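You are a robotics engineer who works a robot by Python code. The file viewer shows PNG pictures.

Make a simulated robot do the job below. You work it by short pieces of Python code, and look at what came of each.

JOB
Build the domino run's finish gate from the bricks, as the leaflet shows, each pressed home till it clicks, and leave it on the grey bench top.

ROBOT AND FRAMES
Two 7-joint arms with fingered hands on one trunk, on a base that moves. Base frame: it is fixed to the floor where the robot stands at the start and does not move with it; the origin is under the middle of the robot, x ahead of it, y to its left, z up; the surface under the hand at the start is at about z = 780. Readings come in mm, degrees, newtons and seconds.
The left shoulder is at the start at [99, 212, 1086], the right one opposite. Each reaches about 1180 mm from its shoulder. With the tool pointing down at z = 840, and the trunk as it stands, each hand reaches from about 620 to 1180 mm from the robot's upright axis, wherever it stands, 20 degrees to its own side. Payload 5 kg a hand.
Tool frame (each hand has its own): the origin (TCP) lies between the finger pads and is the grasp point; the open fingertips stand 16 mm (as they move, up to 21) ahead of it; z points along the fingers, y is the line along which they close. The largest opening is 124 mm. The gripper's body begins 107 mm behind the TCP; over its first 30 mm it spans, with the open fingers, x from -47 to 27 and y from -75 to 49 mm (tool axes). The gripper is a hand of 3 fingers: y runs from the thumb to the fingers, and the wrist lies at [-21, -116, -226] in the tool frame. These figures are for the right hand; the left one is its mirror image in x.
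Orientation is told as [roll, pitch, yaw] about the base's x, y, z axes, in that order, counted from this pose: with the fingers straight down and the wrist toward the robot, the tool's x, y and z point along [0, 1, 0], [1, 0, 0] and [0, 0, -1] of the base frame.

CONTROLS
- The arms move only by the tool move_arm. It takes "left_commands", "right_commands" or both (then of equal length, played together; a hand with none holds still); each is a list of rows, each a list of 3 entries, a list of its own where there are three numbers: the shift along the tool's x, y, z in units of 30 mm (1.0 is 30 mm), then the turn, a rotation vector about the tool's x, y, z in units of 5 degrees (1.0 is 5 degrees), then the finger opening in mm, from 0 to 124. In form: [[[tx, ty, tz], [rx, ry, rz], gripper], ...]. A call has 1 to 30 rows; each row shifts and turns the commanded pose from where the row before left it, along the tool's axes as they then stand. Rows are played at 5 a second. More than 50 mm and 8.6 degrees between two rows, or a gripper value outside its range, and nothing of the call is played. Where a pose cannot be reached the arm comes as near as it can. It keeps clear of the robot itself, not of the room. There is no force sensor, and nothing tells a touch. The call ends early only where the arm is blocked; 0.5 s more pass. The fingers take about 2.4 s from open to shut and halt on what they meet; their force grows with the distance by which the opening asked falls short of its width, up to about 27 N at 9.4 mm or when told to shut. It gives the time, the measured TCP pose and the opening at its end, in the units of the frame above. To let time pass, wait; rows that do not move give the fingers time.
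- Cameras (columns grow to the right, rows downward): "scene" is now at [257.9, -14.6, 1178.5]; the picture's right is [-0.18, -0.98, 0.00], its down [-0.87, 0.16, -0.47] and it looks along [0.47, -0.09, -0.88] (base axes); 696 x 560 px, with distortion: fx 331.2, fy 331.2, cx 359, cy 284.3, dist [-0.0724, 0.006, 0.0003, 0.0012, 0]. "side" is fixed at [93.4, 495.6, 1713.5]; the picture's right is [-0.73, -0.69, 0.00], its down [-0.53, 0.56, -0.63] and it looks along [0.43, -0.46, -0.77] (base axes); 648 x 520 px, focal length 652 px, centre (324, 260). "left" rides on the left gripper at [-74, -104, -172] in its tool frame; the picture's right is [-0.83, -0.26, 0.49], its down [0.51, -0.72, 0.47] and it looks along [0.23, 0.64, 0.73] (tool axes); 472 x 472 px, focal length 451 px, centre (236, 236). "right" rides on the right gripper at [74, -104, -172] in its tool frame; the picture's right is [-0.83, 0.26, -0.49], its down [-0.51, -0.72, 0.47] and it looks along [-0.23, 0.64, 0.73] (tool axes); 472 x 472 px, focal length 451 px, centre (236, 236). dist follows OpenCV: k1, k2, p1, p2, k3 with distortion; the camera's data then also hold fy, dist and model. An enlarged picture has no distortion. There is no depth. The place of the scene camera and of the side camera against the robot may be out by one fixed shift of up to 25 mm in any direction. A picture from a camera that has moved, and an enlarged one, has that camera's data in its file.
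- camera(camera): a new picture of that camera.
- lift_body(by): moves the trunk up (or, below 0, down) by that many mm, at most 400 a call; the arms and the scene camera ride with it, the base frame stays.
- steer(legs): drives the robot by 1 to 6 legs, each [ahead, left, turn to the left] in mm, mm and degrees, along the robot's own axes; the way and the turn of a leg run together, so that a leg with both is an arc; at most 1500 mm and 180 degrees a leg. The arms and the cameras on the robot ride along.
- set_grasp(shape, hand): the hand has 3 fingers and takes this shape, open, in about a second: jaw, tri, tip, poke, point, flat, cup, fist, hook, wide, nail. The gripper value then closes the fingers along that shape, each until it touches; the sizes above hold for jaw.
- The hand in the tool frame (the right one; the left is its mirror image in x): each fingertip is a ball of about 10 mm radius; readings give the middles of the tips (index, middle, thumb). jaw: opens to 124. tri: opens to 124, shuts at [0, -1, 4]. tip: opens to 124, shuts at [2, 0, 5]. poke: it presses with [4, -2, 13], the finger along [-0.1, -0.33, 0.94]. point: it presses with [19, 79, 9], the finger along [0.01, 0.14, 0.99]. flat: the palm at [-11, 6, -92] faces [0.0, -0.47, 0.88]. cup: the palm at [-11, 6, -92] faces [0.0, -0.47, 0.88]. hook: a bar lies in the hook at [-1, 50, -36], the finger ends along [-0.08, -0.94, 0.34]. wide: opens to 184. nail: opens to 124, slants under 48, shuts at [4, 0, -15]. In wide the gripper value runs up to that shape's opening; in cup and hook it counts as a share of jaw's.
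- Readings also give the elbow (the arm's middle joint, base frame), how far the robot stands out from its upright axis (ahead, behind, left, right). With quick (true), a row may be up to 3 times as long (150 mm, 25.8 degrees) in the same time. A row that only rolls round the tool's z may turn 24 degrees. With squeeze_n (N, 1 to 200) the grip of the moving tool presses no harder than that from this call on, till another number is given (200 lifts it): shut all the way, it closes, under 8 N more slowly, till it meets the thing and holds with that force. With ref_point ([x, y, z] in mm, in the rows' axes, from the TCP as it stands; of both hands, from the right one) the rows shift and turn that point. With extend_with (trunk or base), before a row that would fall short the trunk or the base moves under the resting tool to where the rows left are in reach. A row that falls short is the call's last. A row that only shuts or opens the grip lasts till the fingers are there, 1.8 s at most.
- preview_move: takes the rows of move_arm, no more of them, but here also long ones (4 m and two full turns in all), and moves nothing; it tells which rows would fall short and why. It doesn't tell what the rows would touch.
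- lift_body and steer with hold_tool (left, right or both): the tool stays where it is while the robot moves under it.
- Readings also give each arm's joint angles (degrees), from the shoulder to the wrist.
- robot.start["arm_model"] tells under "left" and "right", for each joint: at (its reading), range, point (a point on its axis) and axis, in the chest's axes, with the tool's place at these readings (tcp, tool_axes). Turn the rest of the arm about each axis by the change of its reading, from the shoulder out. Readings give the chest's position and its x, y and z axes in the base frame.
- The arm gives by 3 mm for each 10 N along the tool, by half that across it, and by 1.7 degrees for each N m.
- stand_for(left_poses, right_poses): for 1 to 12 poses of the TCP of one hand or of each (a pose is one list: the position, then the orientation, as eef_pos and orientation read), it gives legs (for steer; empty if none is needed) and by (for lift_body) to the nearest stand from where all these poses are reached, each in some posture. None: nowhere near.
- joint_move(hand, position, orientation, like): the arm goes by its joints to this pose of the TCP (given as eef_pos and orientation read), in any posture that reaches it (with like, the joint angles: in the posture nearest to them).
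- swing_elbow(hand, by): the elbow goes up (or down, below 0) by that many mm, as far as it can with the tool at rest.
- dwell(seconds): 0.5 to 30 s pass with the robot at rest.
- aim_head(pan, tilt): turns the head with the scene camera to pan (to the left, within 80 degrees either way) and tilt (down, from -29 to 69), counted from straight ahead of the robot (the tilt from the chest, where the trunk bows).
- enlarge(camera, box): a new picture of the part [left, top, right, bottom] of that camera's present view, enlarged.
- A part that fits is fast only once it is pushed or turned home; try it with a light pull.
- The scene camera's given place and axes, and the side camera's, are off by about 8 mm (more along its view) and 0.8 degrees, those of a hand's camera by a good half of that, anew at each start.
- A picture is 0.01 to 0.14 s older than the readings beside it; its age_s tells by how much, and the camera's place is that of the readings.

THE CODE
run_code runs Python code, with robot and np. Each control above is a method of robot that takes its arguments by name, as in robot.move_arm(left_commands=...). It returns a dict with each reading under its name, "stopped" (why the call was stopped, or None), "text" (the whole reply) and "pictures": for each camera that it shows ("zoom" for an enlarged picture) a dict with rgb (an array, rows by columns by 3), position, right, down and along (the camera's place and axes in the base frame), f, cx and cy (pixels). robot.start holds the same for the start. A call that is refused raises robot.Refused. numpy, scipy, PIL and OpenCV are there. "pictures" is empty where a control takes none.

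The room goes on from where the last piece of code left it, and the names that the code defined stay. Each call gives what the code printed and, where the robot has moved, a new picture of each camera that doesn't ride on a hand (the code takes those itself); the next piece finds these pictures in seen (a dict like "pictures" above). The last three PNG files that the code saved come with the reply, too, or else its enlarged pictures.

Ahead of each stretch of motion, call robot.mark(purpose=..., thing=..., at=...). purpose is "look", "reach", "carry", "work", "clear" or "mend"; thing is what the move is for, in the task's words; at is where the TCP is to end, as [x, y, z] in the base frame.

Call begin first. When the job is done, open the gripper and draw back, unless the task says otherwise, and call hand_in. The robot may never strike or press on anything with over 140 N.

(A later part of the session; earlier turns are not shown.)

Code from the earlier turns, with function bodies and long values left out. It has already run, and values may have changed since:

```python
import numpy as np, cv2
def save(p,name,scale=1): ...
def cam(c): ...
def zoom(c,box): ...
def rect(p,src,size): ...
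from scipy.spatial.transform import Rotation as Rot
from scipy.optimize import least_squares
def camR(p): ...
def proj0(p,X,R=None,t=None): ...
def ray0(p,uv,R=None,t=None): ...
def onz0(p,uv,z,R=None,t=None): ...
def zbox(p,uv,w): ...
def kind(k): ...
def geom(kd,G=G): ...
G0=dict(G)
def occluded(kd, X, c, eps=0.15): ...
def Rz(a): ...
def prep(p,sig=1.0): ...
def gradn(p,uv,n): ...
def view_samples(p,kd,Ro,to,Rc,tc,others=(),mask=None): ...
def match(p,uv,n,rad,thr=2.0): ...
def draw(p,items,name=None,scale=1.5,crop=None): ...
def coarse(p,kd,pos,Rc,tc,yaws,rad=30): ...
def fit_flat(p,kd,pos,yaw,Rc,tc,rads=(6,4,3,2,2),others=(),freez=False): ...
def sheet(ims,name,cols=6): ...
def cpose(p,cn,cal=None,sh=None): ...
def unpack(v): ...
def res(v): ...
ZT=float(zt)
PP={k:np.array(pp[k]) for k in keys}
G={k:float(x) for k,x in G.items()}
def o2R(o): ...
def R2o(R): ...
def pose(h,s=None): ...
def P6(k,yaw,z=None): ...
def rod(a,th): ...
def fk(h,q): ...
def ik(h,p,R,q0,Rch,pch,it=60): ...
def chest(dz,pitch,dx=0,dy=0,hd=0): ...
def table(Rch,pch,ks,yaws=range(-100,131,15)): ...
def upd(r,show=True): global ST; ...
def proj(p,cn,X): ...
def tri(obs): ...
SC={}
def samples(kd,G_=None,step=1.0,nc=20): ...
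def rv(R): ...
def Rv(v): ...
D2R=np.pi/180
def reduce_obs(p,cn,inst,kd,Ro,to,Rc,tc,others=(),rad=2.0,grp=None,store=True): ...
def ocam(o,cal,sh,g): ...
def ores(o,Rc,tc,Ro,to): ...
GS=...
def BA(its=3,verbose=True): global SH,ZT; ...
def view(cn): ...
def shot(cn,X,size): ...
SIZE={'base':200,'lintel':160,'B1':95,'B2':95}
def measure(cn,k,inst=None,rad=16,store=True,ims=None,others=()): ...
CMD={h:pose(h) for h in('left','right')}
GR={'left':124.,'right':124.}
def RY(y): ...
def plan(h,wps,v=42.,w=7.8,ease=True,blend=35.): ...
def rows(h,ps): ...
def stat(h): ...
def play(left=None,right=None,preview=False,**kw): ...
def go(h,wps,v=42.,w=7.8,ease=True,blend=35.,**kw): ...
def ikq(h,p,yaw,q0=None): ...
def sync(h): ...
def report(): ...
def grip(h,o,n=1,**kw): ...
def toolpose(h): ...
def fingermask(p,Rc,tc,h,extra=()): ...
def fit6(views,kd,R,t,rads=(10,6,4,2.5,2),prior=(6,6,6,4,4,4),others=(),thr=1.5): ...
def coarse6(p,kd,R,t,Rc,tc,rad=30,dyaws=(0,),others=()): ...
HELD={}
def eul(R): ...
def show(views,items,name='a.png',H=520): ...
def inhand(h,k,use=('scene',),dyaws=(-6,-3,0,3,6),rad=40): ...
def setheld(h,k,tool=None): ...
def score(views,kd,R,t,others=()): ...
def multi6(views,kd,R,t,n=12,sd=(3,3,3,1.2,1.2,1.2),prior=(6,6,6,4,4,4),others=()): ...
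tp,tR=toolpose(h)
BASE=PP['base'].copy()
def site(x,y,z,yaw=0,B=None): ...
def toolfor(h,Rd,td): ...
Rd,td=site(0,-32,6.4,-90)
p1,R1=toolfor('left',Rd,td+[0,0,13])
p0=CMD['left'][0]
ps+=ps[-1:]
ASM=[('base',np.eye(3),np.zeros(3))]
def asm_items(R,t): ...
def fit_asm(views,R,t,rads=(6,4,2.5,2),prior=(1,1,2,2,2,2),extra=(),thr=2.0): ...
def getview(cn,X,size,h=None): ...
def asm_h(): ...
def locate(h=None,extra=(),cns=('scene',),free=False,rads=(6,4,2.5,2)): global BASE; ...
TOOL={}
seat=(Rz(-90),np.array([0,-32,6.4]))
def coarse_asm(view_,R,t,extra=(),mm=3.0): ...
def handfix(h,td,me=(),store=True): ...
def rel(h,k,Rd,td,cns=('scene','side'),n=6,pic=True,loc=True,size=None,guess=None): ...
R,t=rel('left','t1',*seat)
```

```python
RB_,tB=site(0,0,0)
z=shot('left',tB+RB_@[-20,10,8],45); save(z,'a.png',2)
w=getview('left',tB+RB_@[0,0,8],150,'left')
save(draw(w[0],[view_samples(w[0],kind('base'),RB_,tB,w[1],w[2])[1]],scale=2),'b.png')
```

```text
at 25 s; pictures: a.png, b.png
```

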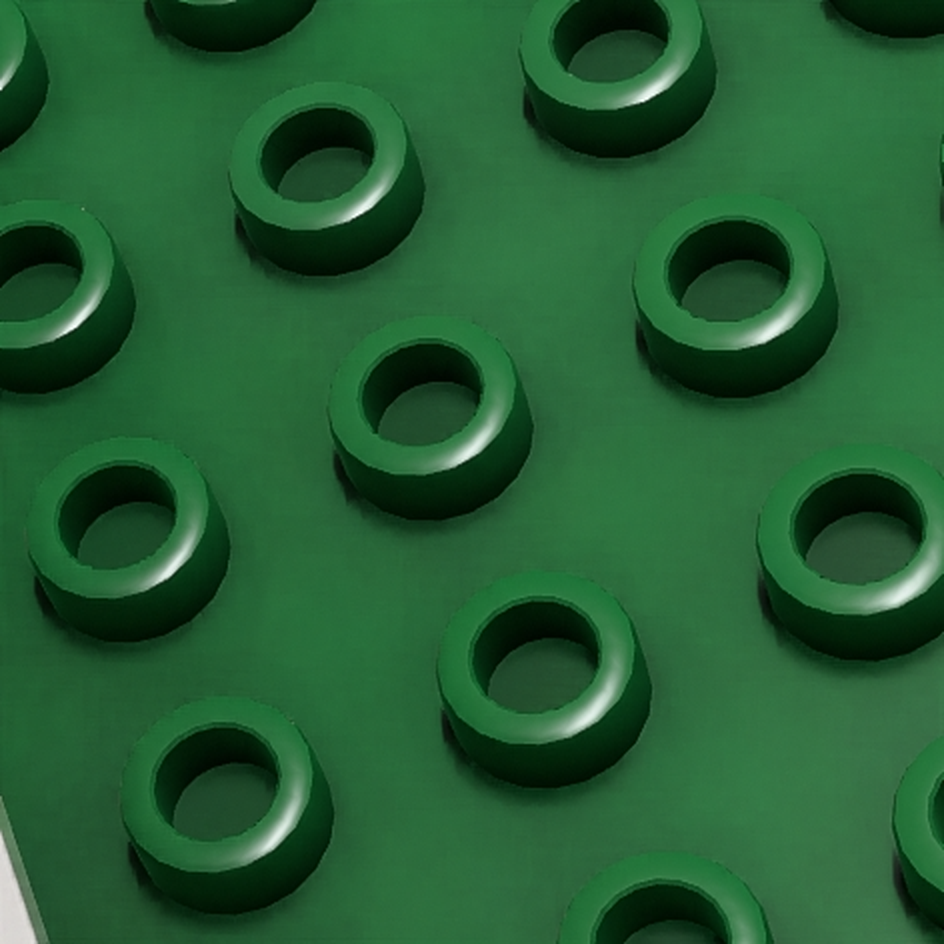

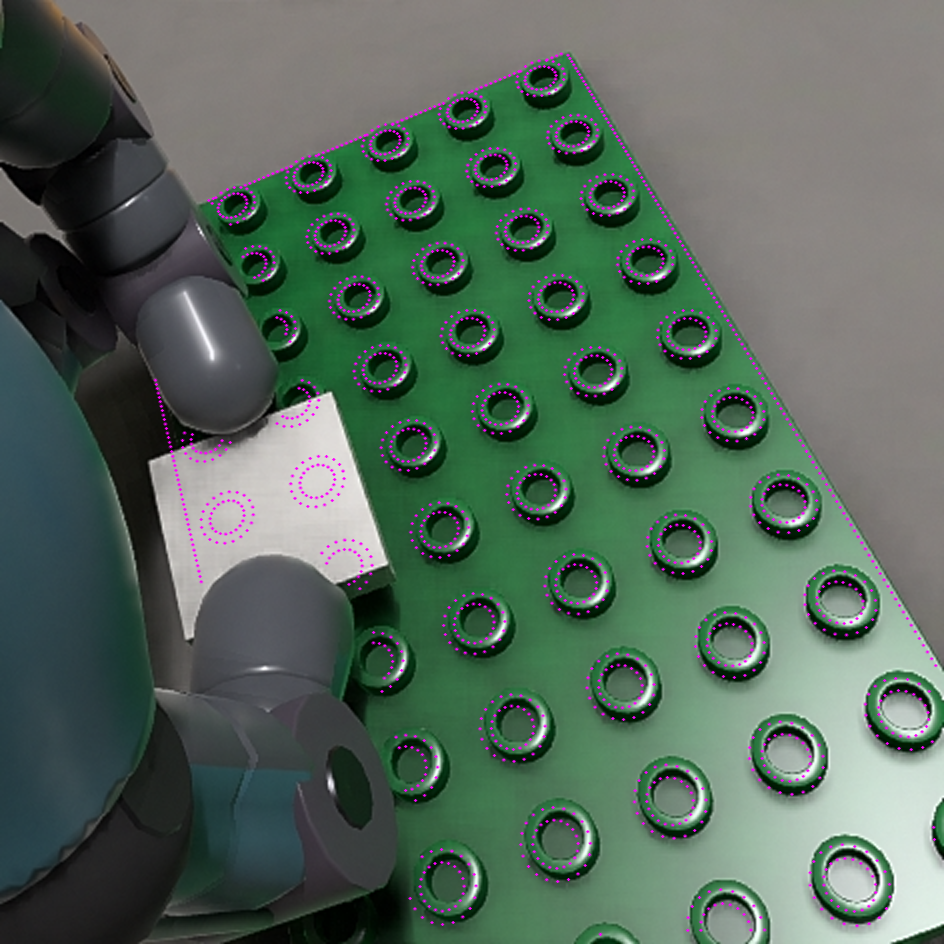

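```python
G.update(so=4.0,fr=4.7,hb=0.3,sr=4.65,ir=2.9)
def _s(kd,G,step=1.0,nc=20):
    E,pl,st,H=geom(kd,G); E0,_,_,_=geom(kd,G0); X=[];T=[];L=[]
    for (p,q),(p0,q0) in zip(E,E0):
        n=max(2,int(np.linalg.norm(q0-p0)/step)); s=(np.arange(n)+1)/(n+1)
        X.append(p+s[:,None]*(q-p)); T.append(np.tile((q-p)/np.linalg.norm(q-p),(n,1))); L+= [0 if (p[2]<.01 and q[2]<.01) else 1]*n
    for x,y in st:
        for lab,r,z,m in((2,G['sr'],G['so'],14),(3,G['ir'],G['sh'],14),(4,G['fr'],0.1,18),(5,G['ir'],G['hb'],10)):
            an=np.arange(m)*2*np.pi/m
            X.append(np.c_[x+r*np.cos(an),y+r*np.sin(an),np.full(m,H+z)]); T.append(np.c_[-np.sin(an),np.cos(an),0*an]); L+=[lab]*m
    return np.vstack(X),np.vstack(T),np.array(L)
def occluded(kd,X,c,eps=0.15):
    E,pl,st,H=geom(kd); d=c-X; Ld=np.linalg.norm(d,axis=1); d=d/Ld[:,None]
    lo=np.zeros(len(X)); hi=Ld.copy()
    for n,o in pl:
        den=d@n; num=(o-eps)-X@n; t=num/np.where(abs(den)<1e-9,1e-9,den)
        hi=np.where(den>-1e-9,np.minimum(hi,t),hi); lo=np.where(den<=-1e-9,np.maximum(lo,t),lo)
    occ=hi>lo
    if len(st):
        mn,mx=st.min(0),st.max(0)
        for zz in np.linspace(H+0.7,H+3.6,7):
            t=(zz-X[:,2])/d[:,2]; Q=X[:,:2]+d[:,:2]*t[:,None]
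            r=np.linalg.norm(Q-np.clip(mn+np.round((Q-mn)/16)*16,mn,mx),axis=1)
            occ|=(t>0.2)&(r<G['fr']+0.03)&(r>G['ir']-0.03)
    return occ
SC.clear()
zs=[getview('left',tB+RB_@[x,y,8],70,'left') for x,y in((-45,10),(20,15),(-10,15))]
gk=['gap','h','sh','so','sr','ir','fr','hb']; y=np.r_[np.zeros(6),[G[k] for k in gk]]; kd=kind('base'); me=[(kind('t1'),R,t)]
for rad in(8,6,4,3,2,2):
    Ra,ta=Rv(y[:3]*D2R)@RB_,tB+y[3:6]; M=[]
    for p,Rc,tc in zs:
        i,uv,n,L=view_samples(p,kd,Ra,ta,Rc,tc,me); ok,m,g=match(p,uv,n,rad); M.append((p,Rc,tc,i[ok],m[ok],n[ok],L[ok]))
    def f(y):
        g=dict(G); g.update(zip(gk,y[6:])); X=_s(kd,g)[0]@(Rv(y[:3]*D2R)@RB_).T+tB+y[3:6]
        return np.r_[np.concatenate([((proj0(p,X[i],Rc,tc)-m)*n).sum(1) for p,Rc,tc,i,m,n,L in M]),(y[7]-6.2)*100]
    r=least_squares(f,y,loss='cauchy',f_scale=max(.6,rad/4)); y=r.x; G.update(zip(gk,y[6:])); SC.clear()
    L=np.concatenate([m[6] for m in M]); print(y,[round(float(np.median(abs(r.fun[:-1][L==l]))),2) for l in range(6)])
show(zs[:2],[(kd,Rv(y[:3]*D2R)@RB_,tB+y[3:6])],H=700)
```

```text
[ 0.33  0.69 -0.29 -0.31 -0.14  0.41  0.46  6.2   2.93  3.    3.95  3.5   4.78 -0.4 ] [nan, 0.71, 1.81, 1.75, 1.12, 1.18]
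[ 0.26  0.   -0.04 -0.48 -1.22 -0.98  0.58  6.2   3.96 29.67 23.67  2.94  4.79 -0.4 ] [nan, 0.23, nan, 0.46, 0.25, nan]
[ 0.13 -0.05 -0.02 -0.48 -1.25 -1.26  0.49  6.2   4.13 29.86 23.72  3.01  4.71 -0.4 ] [nan, 0.25, 1.4, 0.28, 0.19, nan]
[ 0.13 -0.06 -0.02 -0.49 -1.24 -1.28  0.46  6.2   4.16 29.86 23.71  3.01  4.69 -0.4 ] [nan, 0.22, 1.07, 0.27, 0.24, nan]
[ 0.14 -0.05 -0.02 -0.49 -1.24 -1.26  0.45  6.2   4.15 29.83 23.72  3.01  4.69 -0.4 ] [nan, 0.25, 0.74, 0.26, 0.23, nan]
[ 0.14 -0.04 -0.02 -0.49 -1.24 -1.26  0.45  6.2   4.16 29.82 23.72  3.01  4.69 -0.4 ] [nan, 0.25, 0.75, 0.26, 0.24, nan]
at 25 s; pictures: a.png
```

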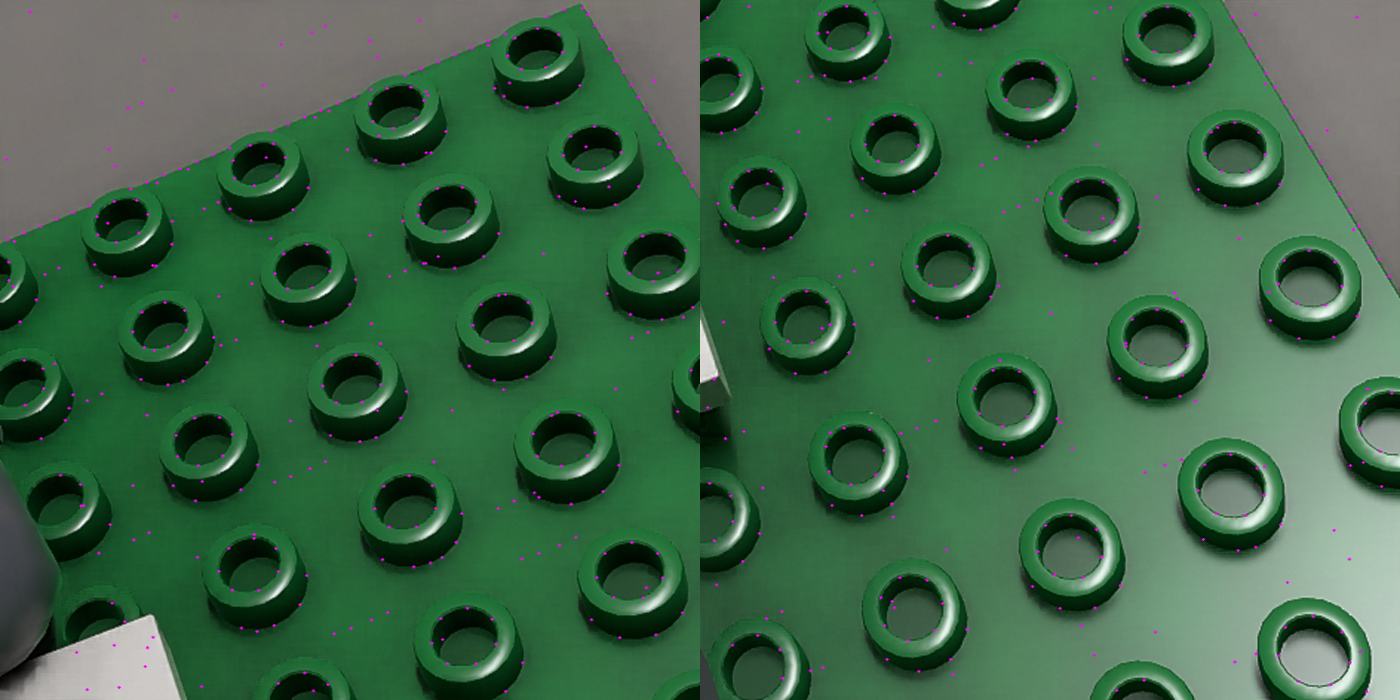

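```python
G.update(so=3.8,sr=4.6,hb=0.15,h=6.1,H=18.9,sh=4.15,ir=3.0,fr=4.69,gap=0.45); SC.clear()
R,t=rel('left','t1',*seat,n=10)
```

```text
base [760.48 256.69 112.88] moved [0.05 0.03 0.01] fr [0.92]
handcam fr [0.85] tool [789.04 270.84 794.88] [-13.14   0.29 -66.97] vs cmd [-0.29  2.69 -0.16] [ 0.21  0.54 -0.  ] corr [0.52 1.47 1.39]
OFF (u,v,z) [ 1.37 -0.93 11.08] rot [-1.58 -0.03 -0.12] in tool [ 0.86  0.56 -1.24] fr [0.96, 0.88, 0.71] sd [0.05 0.06 0.09]
at 25 s; pictures: a.png
```

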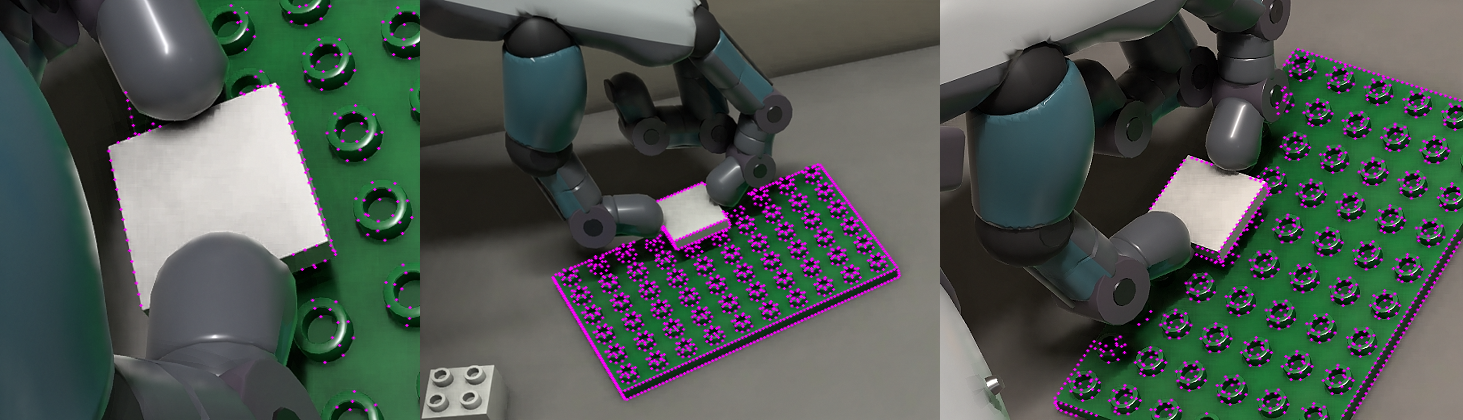

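```python
def correct(h,R,t,Rd,td,dz,rot=True,gain=1.0,duv=(0,0)):
    """new commanded pose that brings the part from (R,t) to dz over its seat"""
    RB_,tB=site(0,0,0); Rw=RB_@Rd; tw=tB+RB_@(td+[duv[0],duv[1],dz]); tp,tR=TOOL[h]
    w=rv(Rw@R.T)
    if rot=='yaw': w[:2]=0
    dR=Rv(w) if rot else np.eye(3)
    p=tw+dR@(tp-t)
    return CMD[h][0]+(p-tp),dR@CMD[h][1]
p,Rr=correct('left',R,t,*seat,4.8)
go('left',[(p,Rr,None)],v=3,ease=False)
R,t=rel('left','t1',*seat)
```

```text
left t=25.7 pos [787.9 267.4 788. ] ori [-14.2, 0.2, -67.0] err [-1.09  0.89 -0.79] [ 0.35  0.03 -0.17] w 23.6 tips [[-4.7, 21.5, -13.9], [13.3, -3.2, -68.9], [-2.0, -24.7, -16.8]]
base [760.49 256.59 112.87] moved [ 0.01 -0.1  -0.01] fr [0.92]
handcam fr [0.86] tool [788.69 267.53 787.6 ] [-14.15   0.05 -66.97] vs cmd [-0.29  1.02 -1.18] [ 0.23 -0.07 -0.14] corr [0.15 1.73 0.89]
OFF (u,v,z) [-1.14  0.69  4.32] rot [-0.19 -0.14 -0.01] in tool [ 0.67  0.27 -1.74] fr [0.95, 0.9, 0.72] sd [0.05 0.06 0.09]
at 26 s; pictures: scene, side, a.png
```

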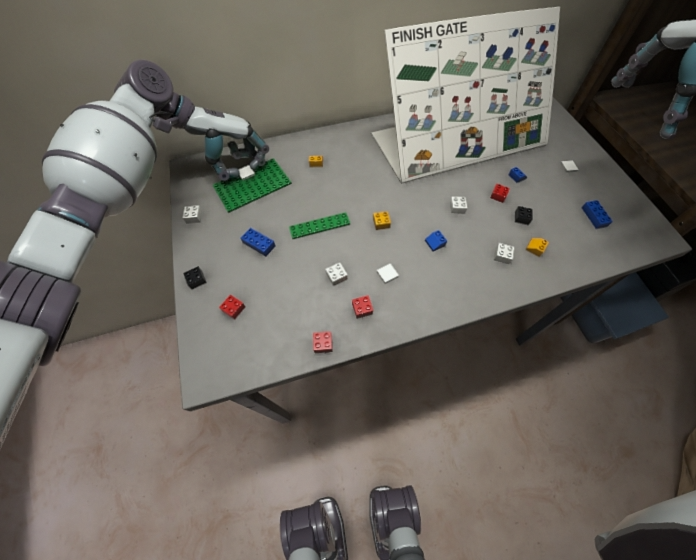

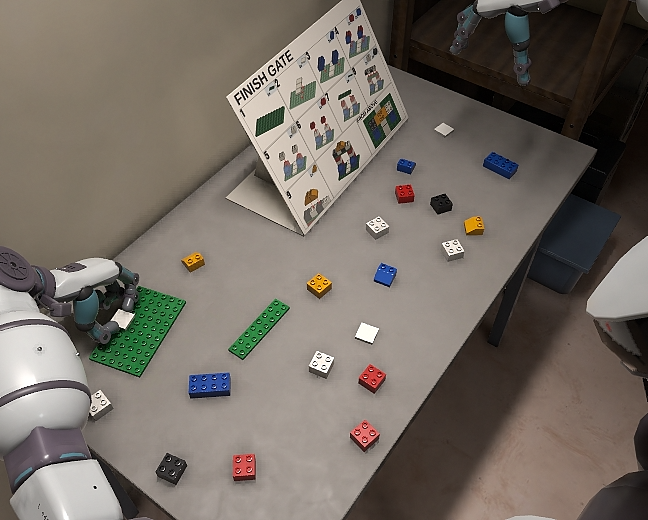

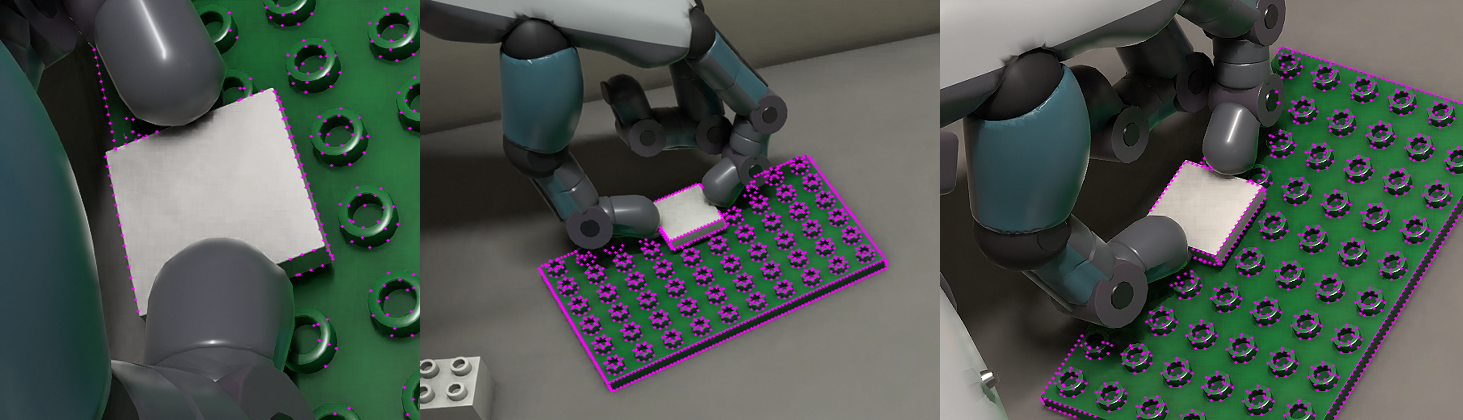

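```python
p,Rr=correct('left',R,t,*seat,2.3,rot=False)
p0=CMD['left'][0]
play(left=[(np.r_[p[:2],p0[2]],Rr,0),(p,Rr,0),(p,Rr,0)])
R,t=rel('left','t1',*seat)
```

```text
left t=26.4 pos [787.7 267.4 787.7] ori [-14.1, 0.2, -66.9] err [-1.48 -0.43  0.94] [ 0.39 -0.06 -0.07] w 23.6 tips [[-4.7, 21.5, -13.9], [13.3, -3.2, -68.9], [-2.0, -24.7, -16.8]]
base [760.64 256.73 112.87] moved [ 0.14  0.15 -0.  ] fr [0.92]
handcam fr [0.85] tool [788.99 269.11 786.88] [-14.16   0.09 -66.98] vs cmd [-0.18  1.28  0.12] [ 0.26 -0.05 -0.15] corr [-0.12  1.15  0.65]
OFF (u,v,z) [-0.16 -0.01  3.21] rot [ 0.27  0.04 -0.08] in tool [ 0.77  0.55 -1.36] fr [0.96, 0.84, 0.99] sd [0.05 0.06 0.1 ]
at 26 s; pictures: scene, side, a.png
```

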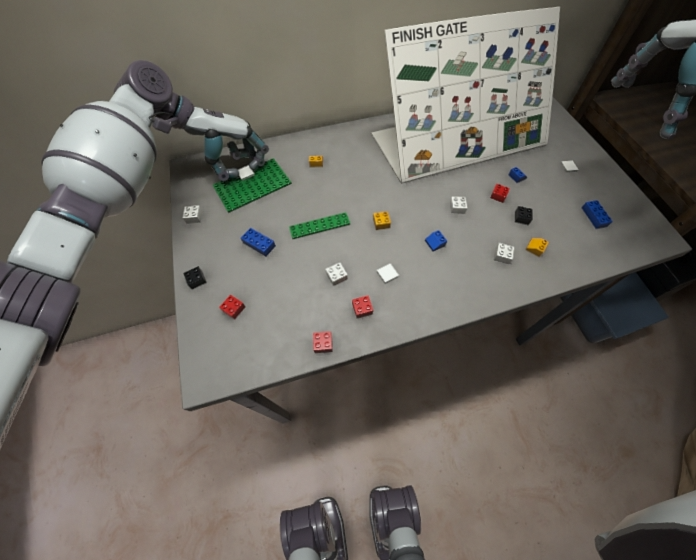

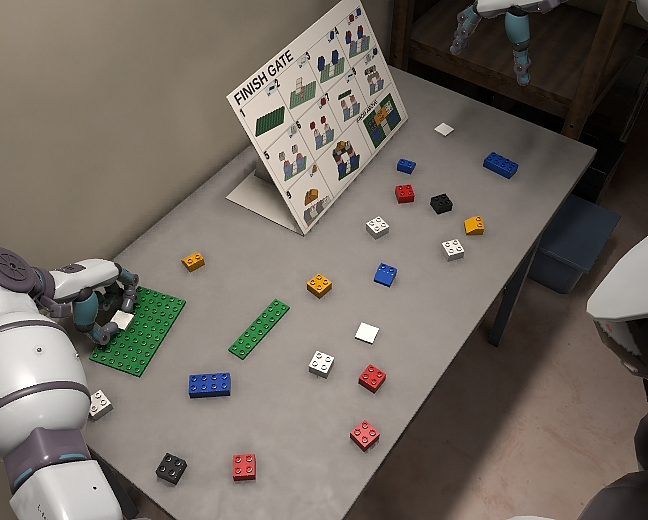

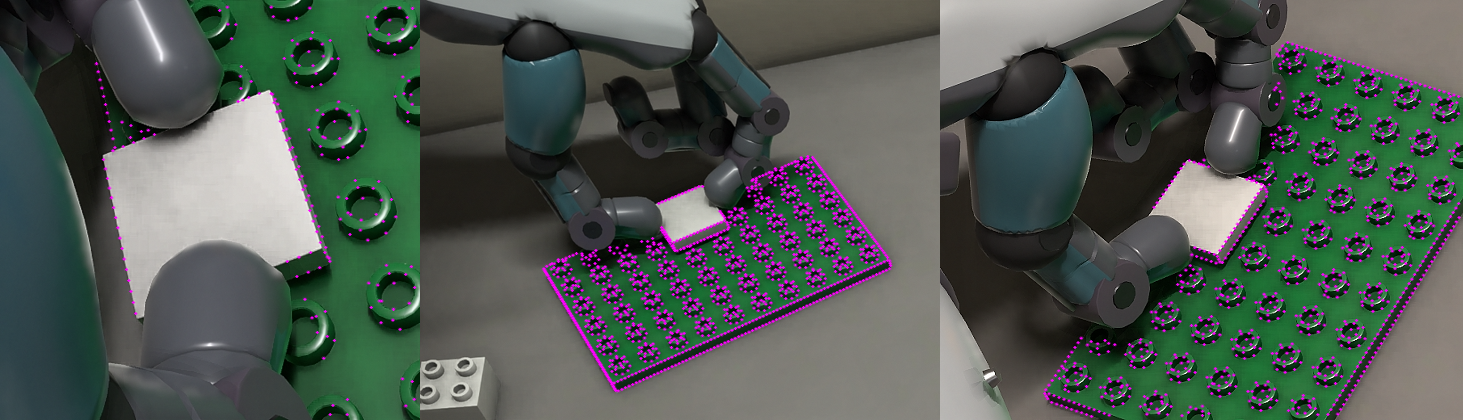

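```python
def loose(k,Rd,td,dz=3.0,cns=('scene','side'),h=None,n=3,pic=True):
    RB_,tB=site(0,0,0); kd=kind(k); R,t=RB_@Rd,tB+RB_@(td+[0,0,dz]); locate(h,[(kd,R,t)]); RB_,tB=site(0,0,0); R,t=RB_@Rd,tB+RB_@(td+[0,0,dz]); items=asm_items(RB_,tB)
    V=[getview(cn,t+[0,0,5],SIZE.get(k,70),h) for cn in cns]
    if h:
        dR,dt,w=handfix(h,td,[(kd,R,t)]); v=getview(h,t+[0,0,5],SIZE.get(k,70),h)
        if v is not None: V.append((v[0],dR@v[1],dR@v[2]+dt))
    R,t,info=multi6(V,kd,R,t,n=n,others=items,sd=(1,1,1,.5,.5,1.5))
    print('PART',k,'OFF',RB_.T@(t-tB)-td,'rot',rv(RB_.T@R@Rd.T)/D2R,'fr',info['fr'],'sd',info['sd'][3:])
    if pic: show(V,[(kd,R,t)]+items,H=420)
    return R,t
robot.mark(purpose='work',thing='white tile',at=(site(0,-32,12.8+13)[1]).tolist())
grip('left',40)
yb=BASE[2]-180
top=site(0,-32,12.8)[1]
go('left',[(CMD['left'][0]+[0,0,12],None,None),(top-RY(yb)@[-4,-2,13]+[0,0,22],yb,None)],v=16,w=5,blend=6)
r=upd(robot.set_grasp(shape='poke',hand='left')); GR['left']=r['left_width']; stat('left')
loose('t1',*seat,h='left')
```

```text
left t=27.6 pos [787.6 267.4 787.4] ori [-14.1, 0.2, -66.9] err [-1.58 -0.43  0.64] [ 0.39 -0.06 -0.07] w 38.8 tips [[-2.9, 30.3, -13.9], [13.1, -5.0, -59.4], [-2.0, -30.5, -16.4]]
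left t=29.3 pos [794.8 268.3 827.4] ori [-0.1, 0.1, -67.2] err [ 0.22 -0.58  1.19] [ 0.05  0.13 -0.07] w 39.2 tips [[-2.9, 30.3, -13.9], [12.5, -4.0, -56.9], [-2.0, -30.5, -16.4]]
left t=30.9 pos [794.8 268.3 827.2] ori [-0.1, 0.3, -67.4] err [ 0.22 -0.58  0.99] [ 0.24  0.21 -0.27] w 0.0 tips [[-6.1, -7.1, 1.7], [13.4, -3.9, -50.3], [-23.0, 4.2, -44.7]]
base [760.38 256.79 112.81] moved [-0.25  0.06 -0.06] fr [0.93]
handcam fr [0.82] tool [794.2  269.66 825.94] [  0.04   0.2  -67.32] vs cmd [-0.38  0.78 -0.27] [ 0.2   0.04 -0.19] corr [-0.75  0.91  0.68]
PART t1 OFF [-0.07 -0.08  3.29] rot [-0.05  0.43  0.08] fr [0.8, 0.94, 0.75] sd [0.06 0.05 0.1 ]
at 31 s; pictures: scene, side, a.png
```

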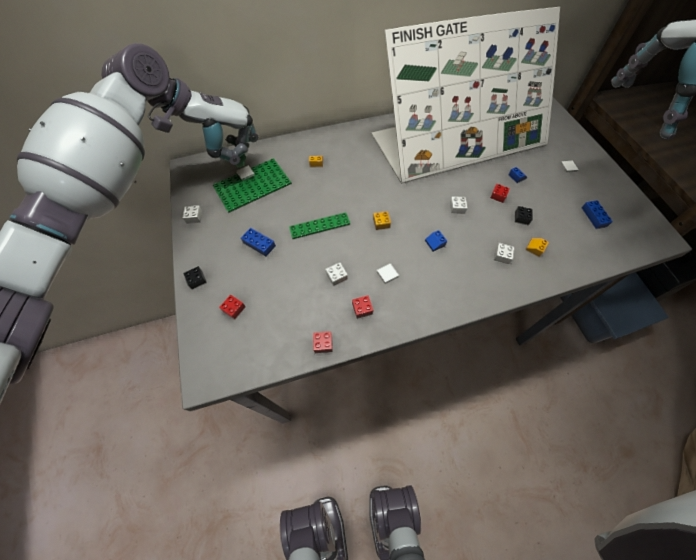

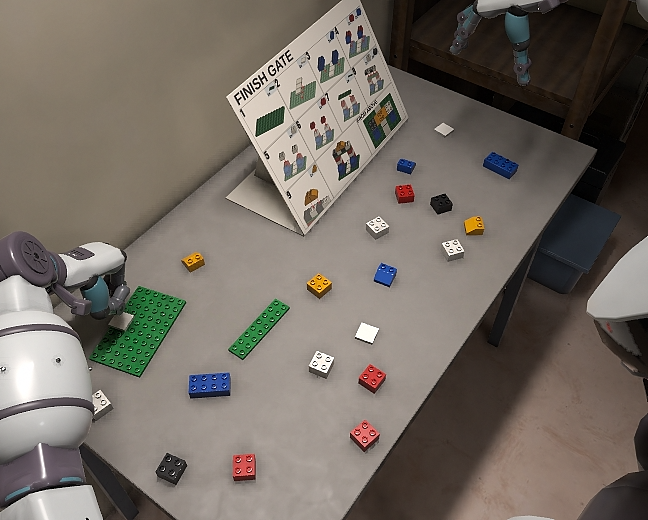

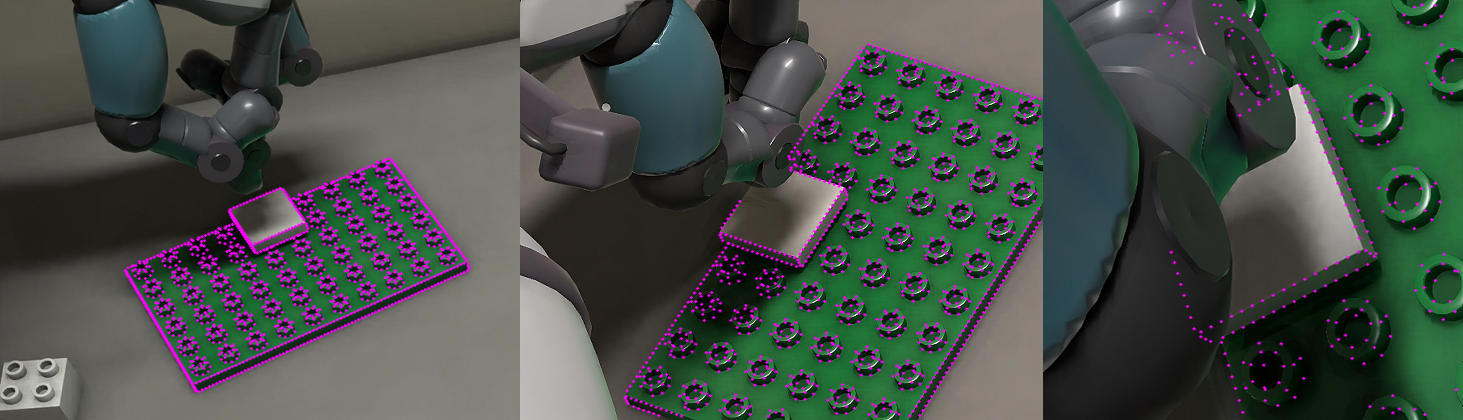

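```python
top=site(0,-32,12.8)[1]; pp=top-RY(yb)@[-5,-4.5,12.5]
ps=plan('left',[(pp+[0,0,5],yb,0)],v=10,ease=False)+[(pp+[0,0,d],RY(yb),0) for d in(2,-1,-4,-7,-7)]
play(left=ps,squeeze_n=200)
loose('t1',*seat,dz=1.5,h='left')
```

```text
left t=32.8 pos [797.4 264.2 804. ] ori [-0.1, 0.1, -67.2] err [ 1.16 -2.8   7.29] [ 0.05  0.13 -0.07] w 0.0 tips [[-5.7, -10.0, 0.3], [14.0, -4.6, -56.1], [-22.5, 7.3, -44.2]]
base [760.68 256.64 112.8 ] moved [ 0.29 -0.16 -0.01] fr [0.94]
handcam fr [0.82] tool [797.62 266.41 802.88] [ -0.1    0.19 -67.38] vs cmd [ 1.38 -0.59  6.17] [ 0.14  0.17 -0.25] corr [ 0.75  0.87 -0.01]
PART t1 OFF [-0.25 -0.01 -0.21] rot [-0.    0.56 -0.45] fr [0.76, 0.86, 0.51] sd [0.09 0.07 0.16]
at 33 s; pictures: scene, side, a.png
```

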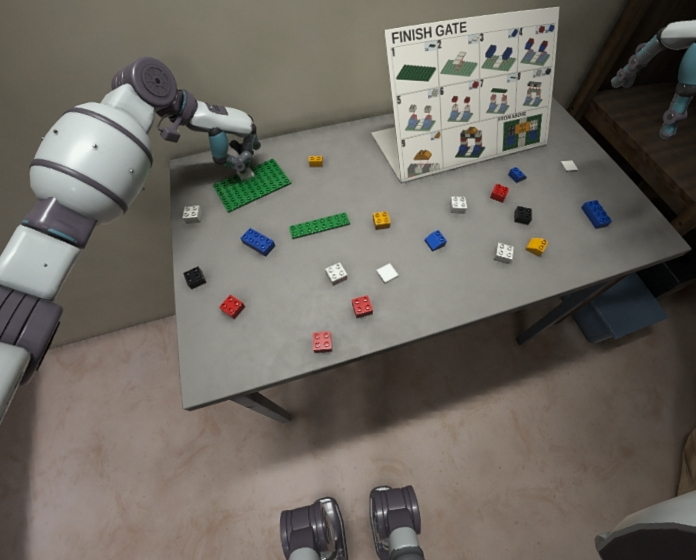

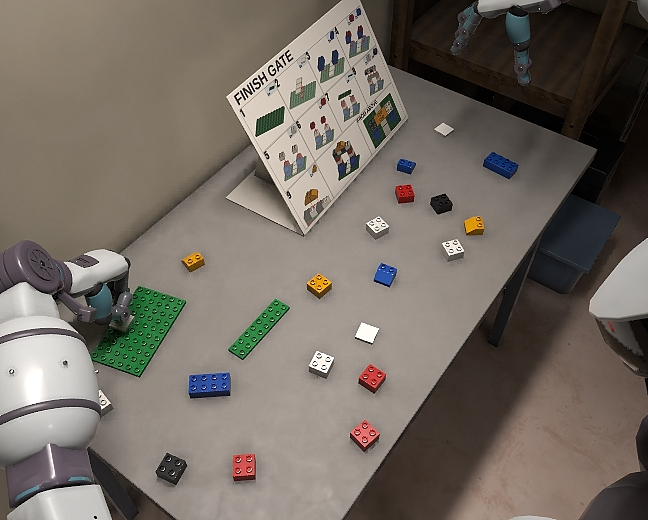

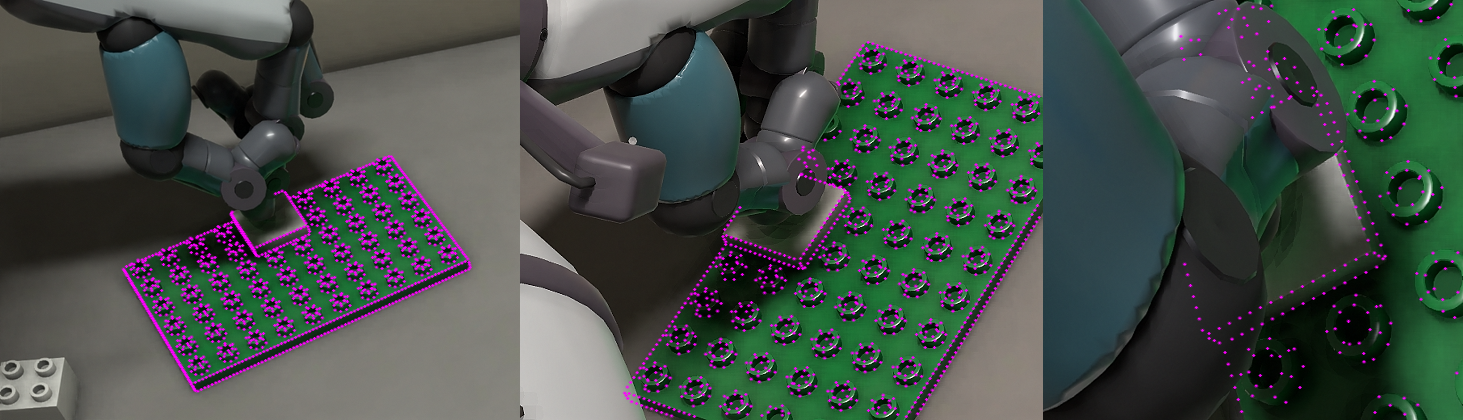

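```python
GS['left']=GS['right']=np.r_[[.08]*3,[.9]*3]
CMD['left']=(CMD['left'][0]+[-0.3,0.9,-0.4],CMD['left'][1])
robot.mark(purpose='clear',thing='white tile',at=[760,240,860])
go('left',[(CMD['left'][0]+[0,0,30],None,None),([760,240,860],None,None)],v=30,blend=12)
def shape(h,s):
    r=upd(robot.set_grasp(shape=s,hand=h)); GR[h]=0. if s=='poke' else 124.
robot.mark(purpose='reach',thing='white tile',at=[*PP['t2'][:2],774])
shape('left','nail')
def nailpose(h,k,yw):
    R=RY(yw); return np.r_[PP[k][:2],ZT-4.3]-R@np.array([-3.2 if h=='left' else 3.2,-1.0,0])
yw=PP['t2'][2]-90; g=nailpose('left','t2',yw)
ps=plan('left',[(g+[30,25,85],yw,44),(g+[0,0,45],yw,42),(g+[0,0,22],yw,42)],v=40,blend=20)+[(g+[0,0,d],RY(yw),42) for d in(12,5,1,0)]
play(left=ps)
loose('t1',*seat,dz=0)
v=getview('left',np.r_[PP['t2'][:2],ZT],90); save(v[0],'b.png',1.2); measure('left','t2',rad=30,store=False)
```

```text
left t=34.4 pos [761.1 238.6 859.3] ori [0.0, 0.2, -67.2] err [ 1.1 -1.4 -0.7] [ 0.18  0.08 -0.07] w 0.0 tips [[-6.0, -8.5, 0.4], [14.0, -4.6, -56.1], [-22.3, 5.6, -43.0]]
left t=38.9 pos [475.3  -4.  776.4] ori [0.1, -0.1, -70.4] err [ 1.22 -1.31  2.29] [-0.06 -0.13 -0.03] w 43.6 tips [[-3.0, 32.1, -15.1], [12.8, -3.9, -56.9], [-3.1, -32.3, -17.4]]
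base [760.61 255.93 112.71] moved [-0.07 -0.71 -0.09] fr [0.3]
PART t1 OFF [0.58 0.12 0.46] rot [ 0.13  0.03 -0.  ] fr [0.51, 0.55] sd [0.18 0.15 0.21]
left t2 score 7.7 d [-0.64  0.41  0.11] dz -0.2 e 0.25 fr 0.81
at 39 s; pictures: scene, side, a.png, b.png
```

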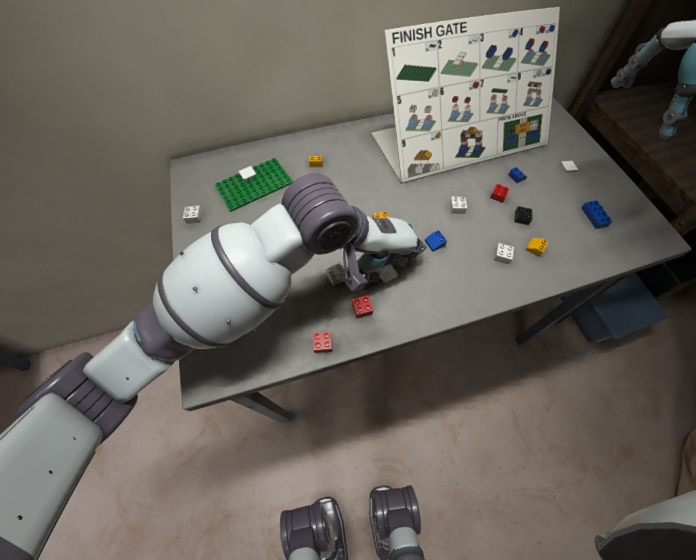

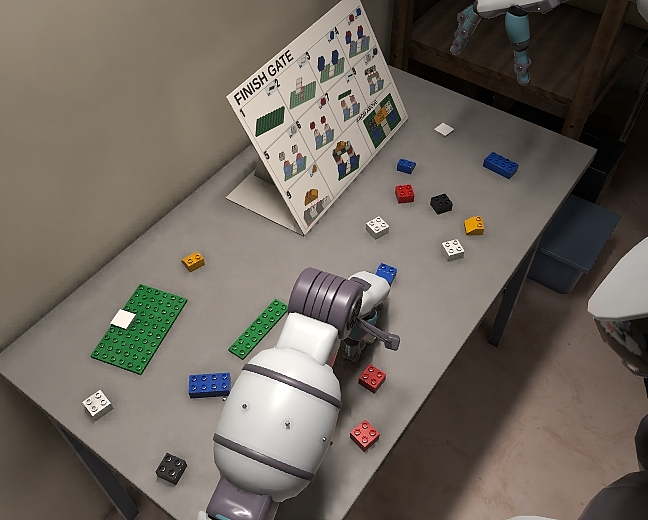

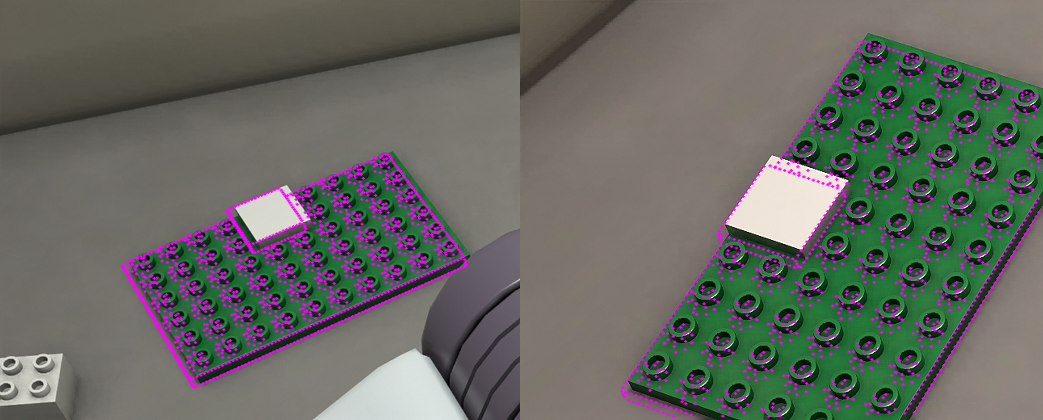

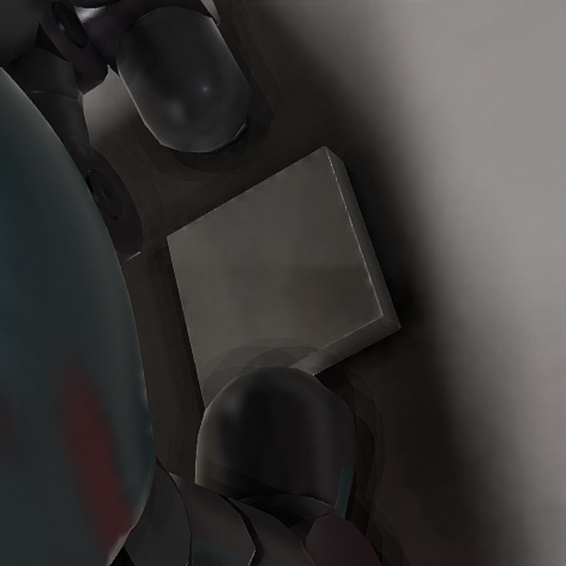

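```python
def locate(h=None,extra=(),cns=('scene',),free=False,rads=(4,3,2.5,2),mm=6,dy=(0,-1,1,-2,2,-3.5,3.5)):
    global BASE
    R0_,t0_=site(0,0,0); V=[getview(cn,t0_+[0,0,asm_h()/2],200,h) for cn in cns]; best=None; p,Rc,tc=V[0]
    for d in dy:
        R=Rz(d)@R0_; t=coarse_asm(V[0],R,t0_,extra,mm); c=[0,0,asm_h()/2]; t=onz0(p,proj0(p,t+c,Rc,tc),ZT+c[2],Rc,tc)[0]-c
        R,t,fr=fit_asm(V,R,t,prior=(.001,.001,2,3,3,.001),extra=extra,rads=rads)
        if best is None or fr[0]>best[2][0]: best=(R,t,fr)
        if fr[0]>0.8: break
    R,t,fr=best
    if free:
        R,t,fr=fit_asm(V,R,t,prior=(2,2,2,3,3,3),extra=extra,rads=rads); print('free: z %.2f'%(t[2]-ZT),eul(R),fr); return V,R,t
    new=np.r_[t[:2],eul(R)[2]]; print('base',new,'moved',new-BASE,'fr',fr); BASE=new
    return V,R,t
loose('t1',*seat,dz=0,pic=False)
z=shot('scene',site(0,-32,10)[1],60); save(z,'b.png',1.3)
ASM.append(('t1',*seat))
handpos=toolpose('left'); print(handpos[0]-CMD['left'][0])
play(left=[(CMD['left'][0]+[0,0,-0.8],CMD['left'][1],42)])
grip('left',0,squeeze_n=6)
```

```text
base [762.33 252.54 112.73] moved [ 1.72 -3.38  0.02] fr [0.93]
PART t1 OFF [0.09 0.38 0.43] rot [ 0.15 -0.    0.02] fr [0.82, 1.0] sd [0.14 0.06 0.17]
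[-0.02 -0.27  0.73]
left t=39.2 pos [475.5  -4.4 776.1] ori [0.1, -0.2, -70.4] err [ 1.42 -1.71  2.79] [-0.15 -0.16 -0.03] w 43.4 tips [[-3.1, 30.8, -14.8], [12.8, -3.9, -56.9], [-3.1, -32.3, -17.4]]
left t=41.0 pos [475.1  -3.7 775.9] ori [0.1, 0.0, -70.4] err [ 1.02 -1.01  2.59] [ 0.03 -0.09 -0.03] w 25.6 tips [[-4.6, 21.9, -15.3], [12.6, -4.9, -64.2], [-2.4, -25.1, -17.2]]
at 41 s; pictures: scene, side, b.png
```

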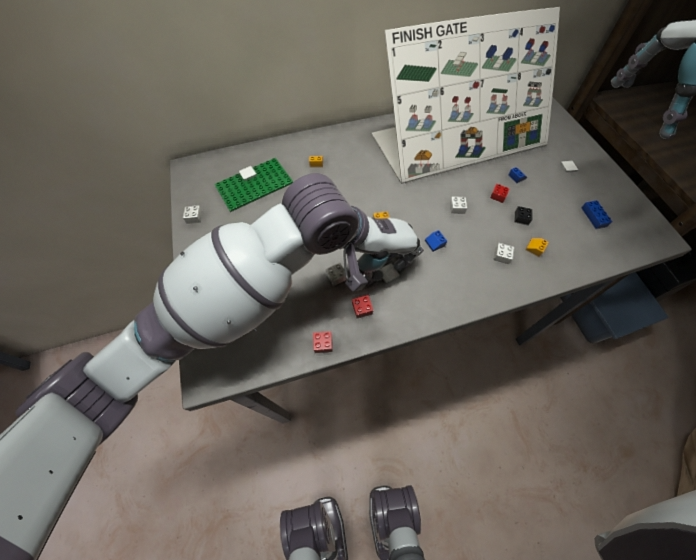

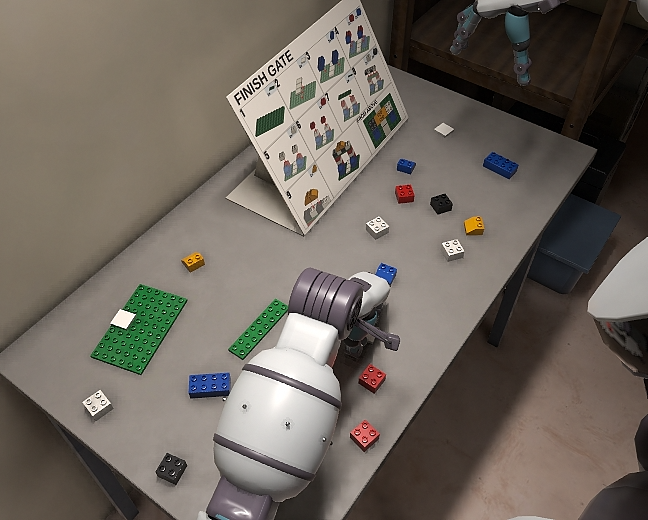

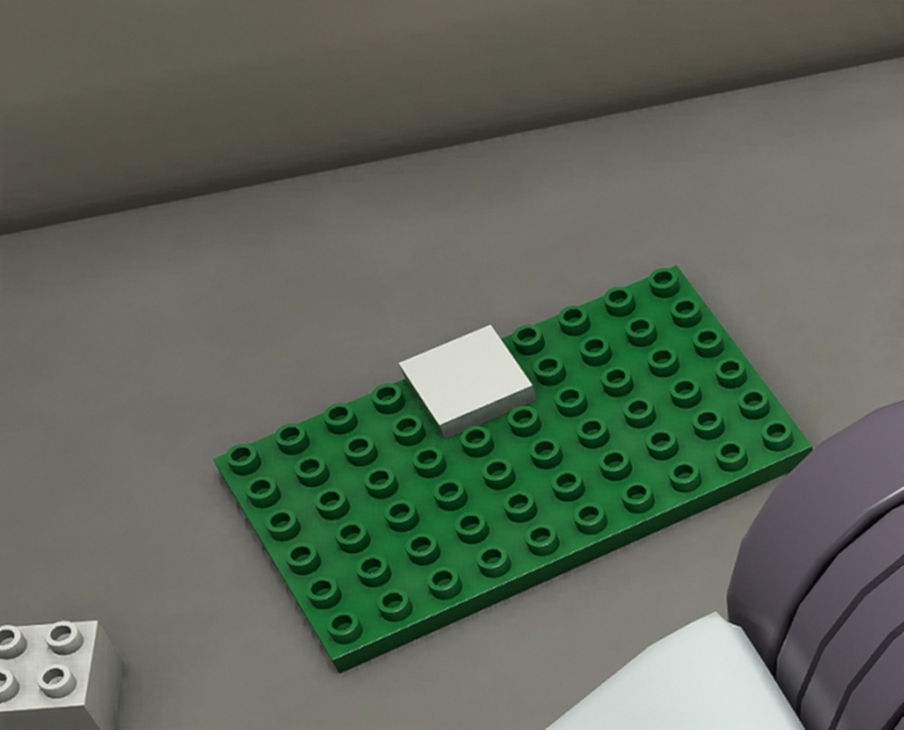

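```python
def inhand(h,k,use=(),n=12,sd=(3,5,3,1.2,1.2,1.5),pic=True):
    tp,tR=toolpose(h); R,t=tR@HELD[h][0],tp+tR@HELD[h][1]; kd=kind(k)
    V=[getview(cn,t+[0,0,geom(kd)[3]/2],SIZE.get(k,70),h) for cn in (h,)+tuple(use)]; V=[v for v in V if v is not None]
    R,t,info=multi6(V,kd,R,t,n=n,sd=sd,prior=(8,8,8,3,3,3)); HELD[h]=(tR.T@R,tR.T@(t-tp))
    print('held',k,t,eul(R),'in tool',HELD[h][1],info)
    if pic: show(V,[(kd,R,t)],H=420)
    return R,t
setheld('left','t2',toolpose('left')); print(HELD['left'][1])
robot.mark(purpose='carry',thing='white tile',at=[*BASE[:2],786])
go('left',[(CMD['left'][0]+[0,0,26],None,None)],v=9,ease=False)
R,t=inhand('left','t2')
```

```text
[-2.61 -1.08 -4.59]
left t=42.1 pos [474.7  -2.9 799.3] ori [-0.1, 0.3, -70.4] err [ 0.62 -0.21 -0.01] [ 0.25  0.19 -0.03] w 23.8 tips [[-4.5, 21.0, -13.7], [13.6, -2.9, -70.3], [-2.7, -24.7, -16.1]]
held t2 [472.2   -4.26 799.32] [-0.53 -9.43 19.44] in tool [-3.33 -0.19 -1.29] {'sd': array([0.5 , 0.52, 0.18, 0.27, 0.25, 0.45]), 'fr': [0.88], 's': array([5.19])}
at 42 s; pictures: scene, side, a.png
```

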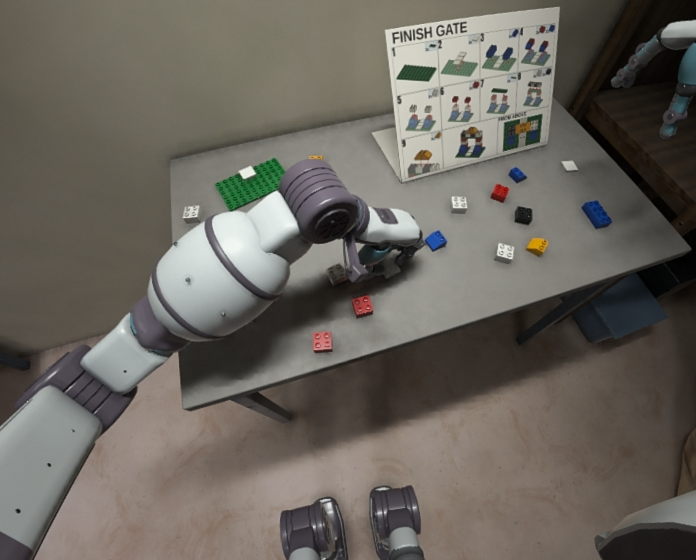

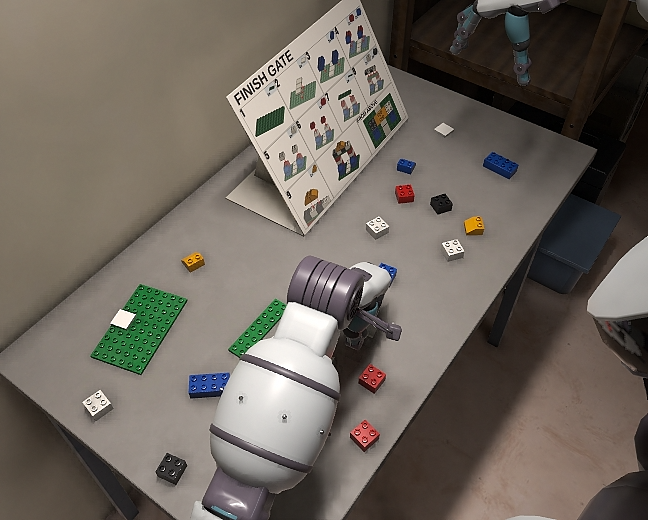

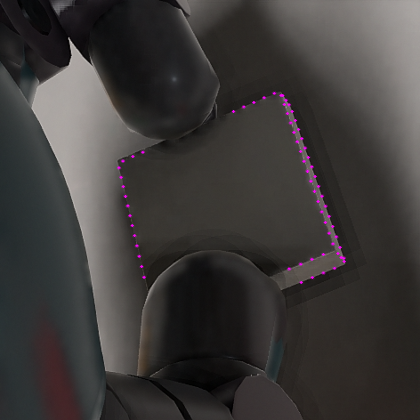

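```python
def carry(h,seat,dz=9.,duv=(0,0),via=(),up=40,v=38,w=6.5,over=35,other=None,preview=False):
    RB_,tB=site(0,0,0); p1,R1=toolfor(h,RB_@seat[0],tB+RB_@(seat[1]+[duv[0],duv[1],dz])); p0=CMD[h][0]
    wps=([(p0+[0,0,up],None,None)] if up else [])+list(via)+[(p1+[0,0,over+12],R1,None),(p1+[0,0,14],R1,None)]
    ps=plan(h,wps,v=v,w=w,blend=25)+[(p1+[0,0,d],R1,GR[h]) for d in(8,3.5,1,0)]
    robot.mark(purpose='carry',thing=THING,at=(p1-[0,0,dz]).round(1).tolist())
    print('to',p1,R2o(R1),len(ps),'rows')
    kw={h:ps}
    if other: kw['left' if h=='right' else 'right']=other
    return play(preview=preview,**kw)
THING='white tile'; seat=(Rz(-90),np.array([0,0,6.4]))
carry('left',seat,dz=9,duv=(0,1.2),up=28)
R,t=rel('left','t2',*seat)
```

```text
to [764.11 253.12 791.99] [ -9.36   0.75 -67.13] 18 rows
left t=46.1 pos [763.2 251.2 791.9] ori [-9.4, 0.8, -67.0] err [-0.91 -1.92 -0.09] [0.03 0.06 0.13] w 23.8 tips [[-4.5, 21.0, -13.7], [13.6, -2.9, -70.3], [-2.7, -24.7, -16.1]]
base [762.39 252.52 112.72] moved [ 0.07 -0.03 -0.01] fr [0.87]
handcam fr [0.63] tool [764.06 252.75 791.09] [ -9.33   0.87 -66.93] vs cmd [-0.06 -0.37 -0.9 ] [0.12 0.02 0.2 ] corr [0.38 0.62 1.27]
OFF (u,v,z) [-1.01  1.12  7.19] rot [-3.52  1.17  0.07] in tool [-2.86  0.55 -0.46] fr [0.96, 0.89, 1.0] sd [0.06 0.06 0.11]
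at 46 s; pictures: scene, side, a.png
```

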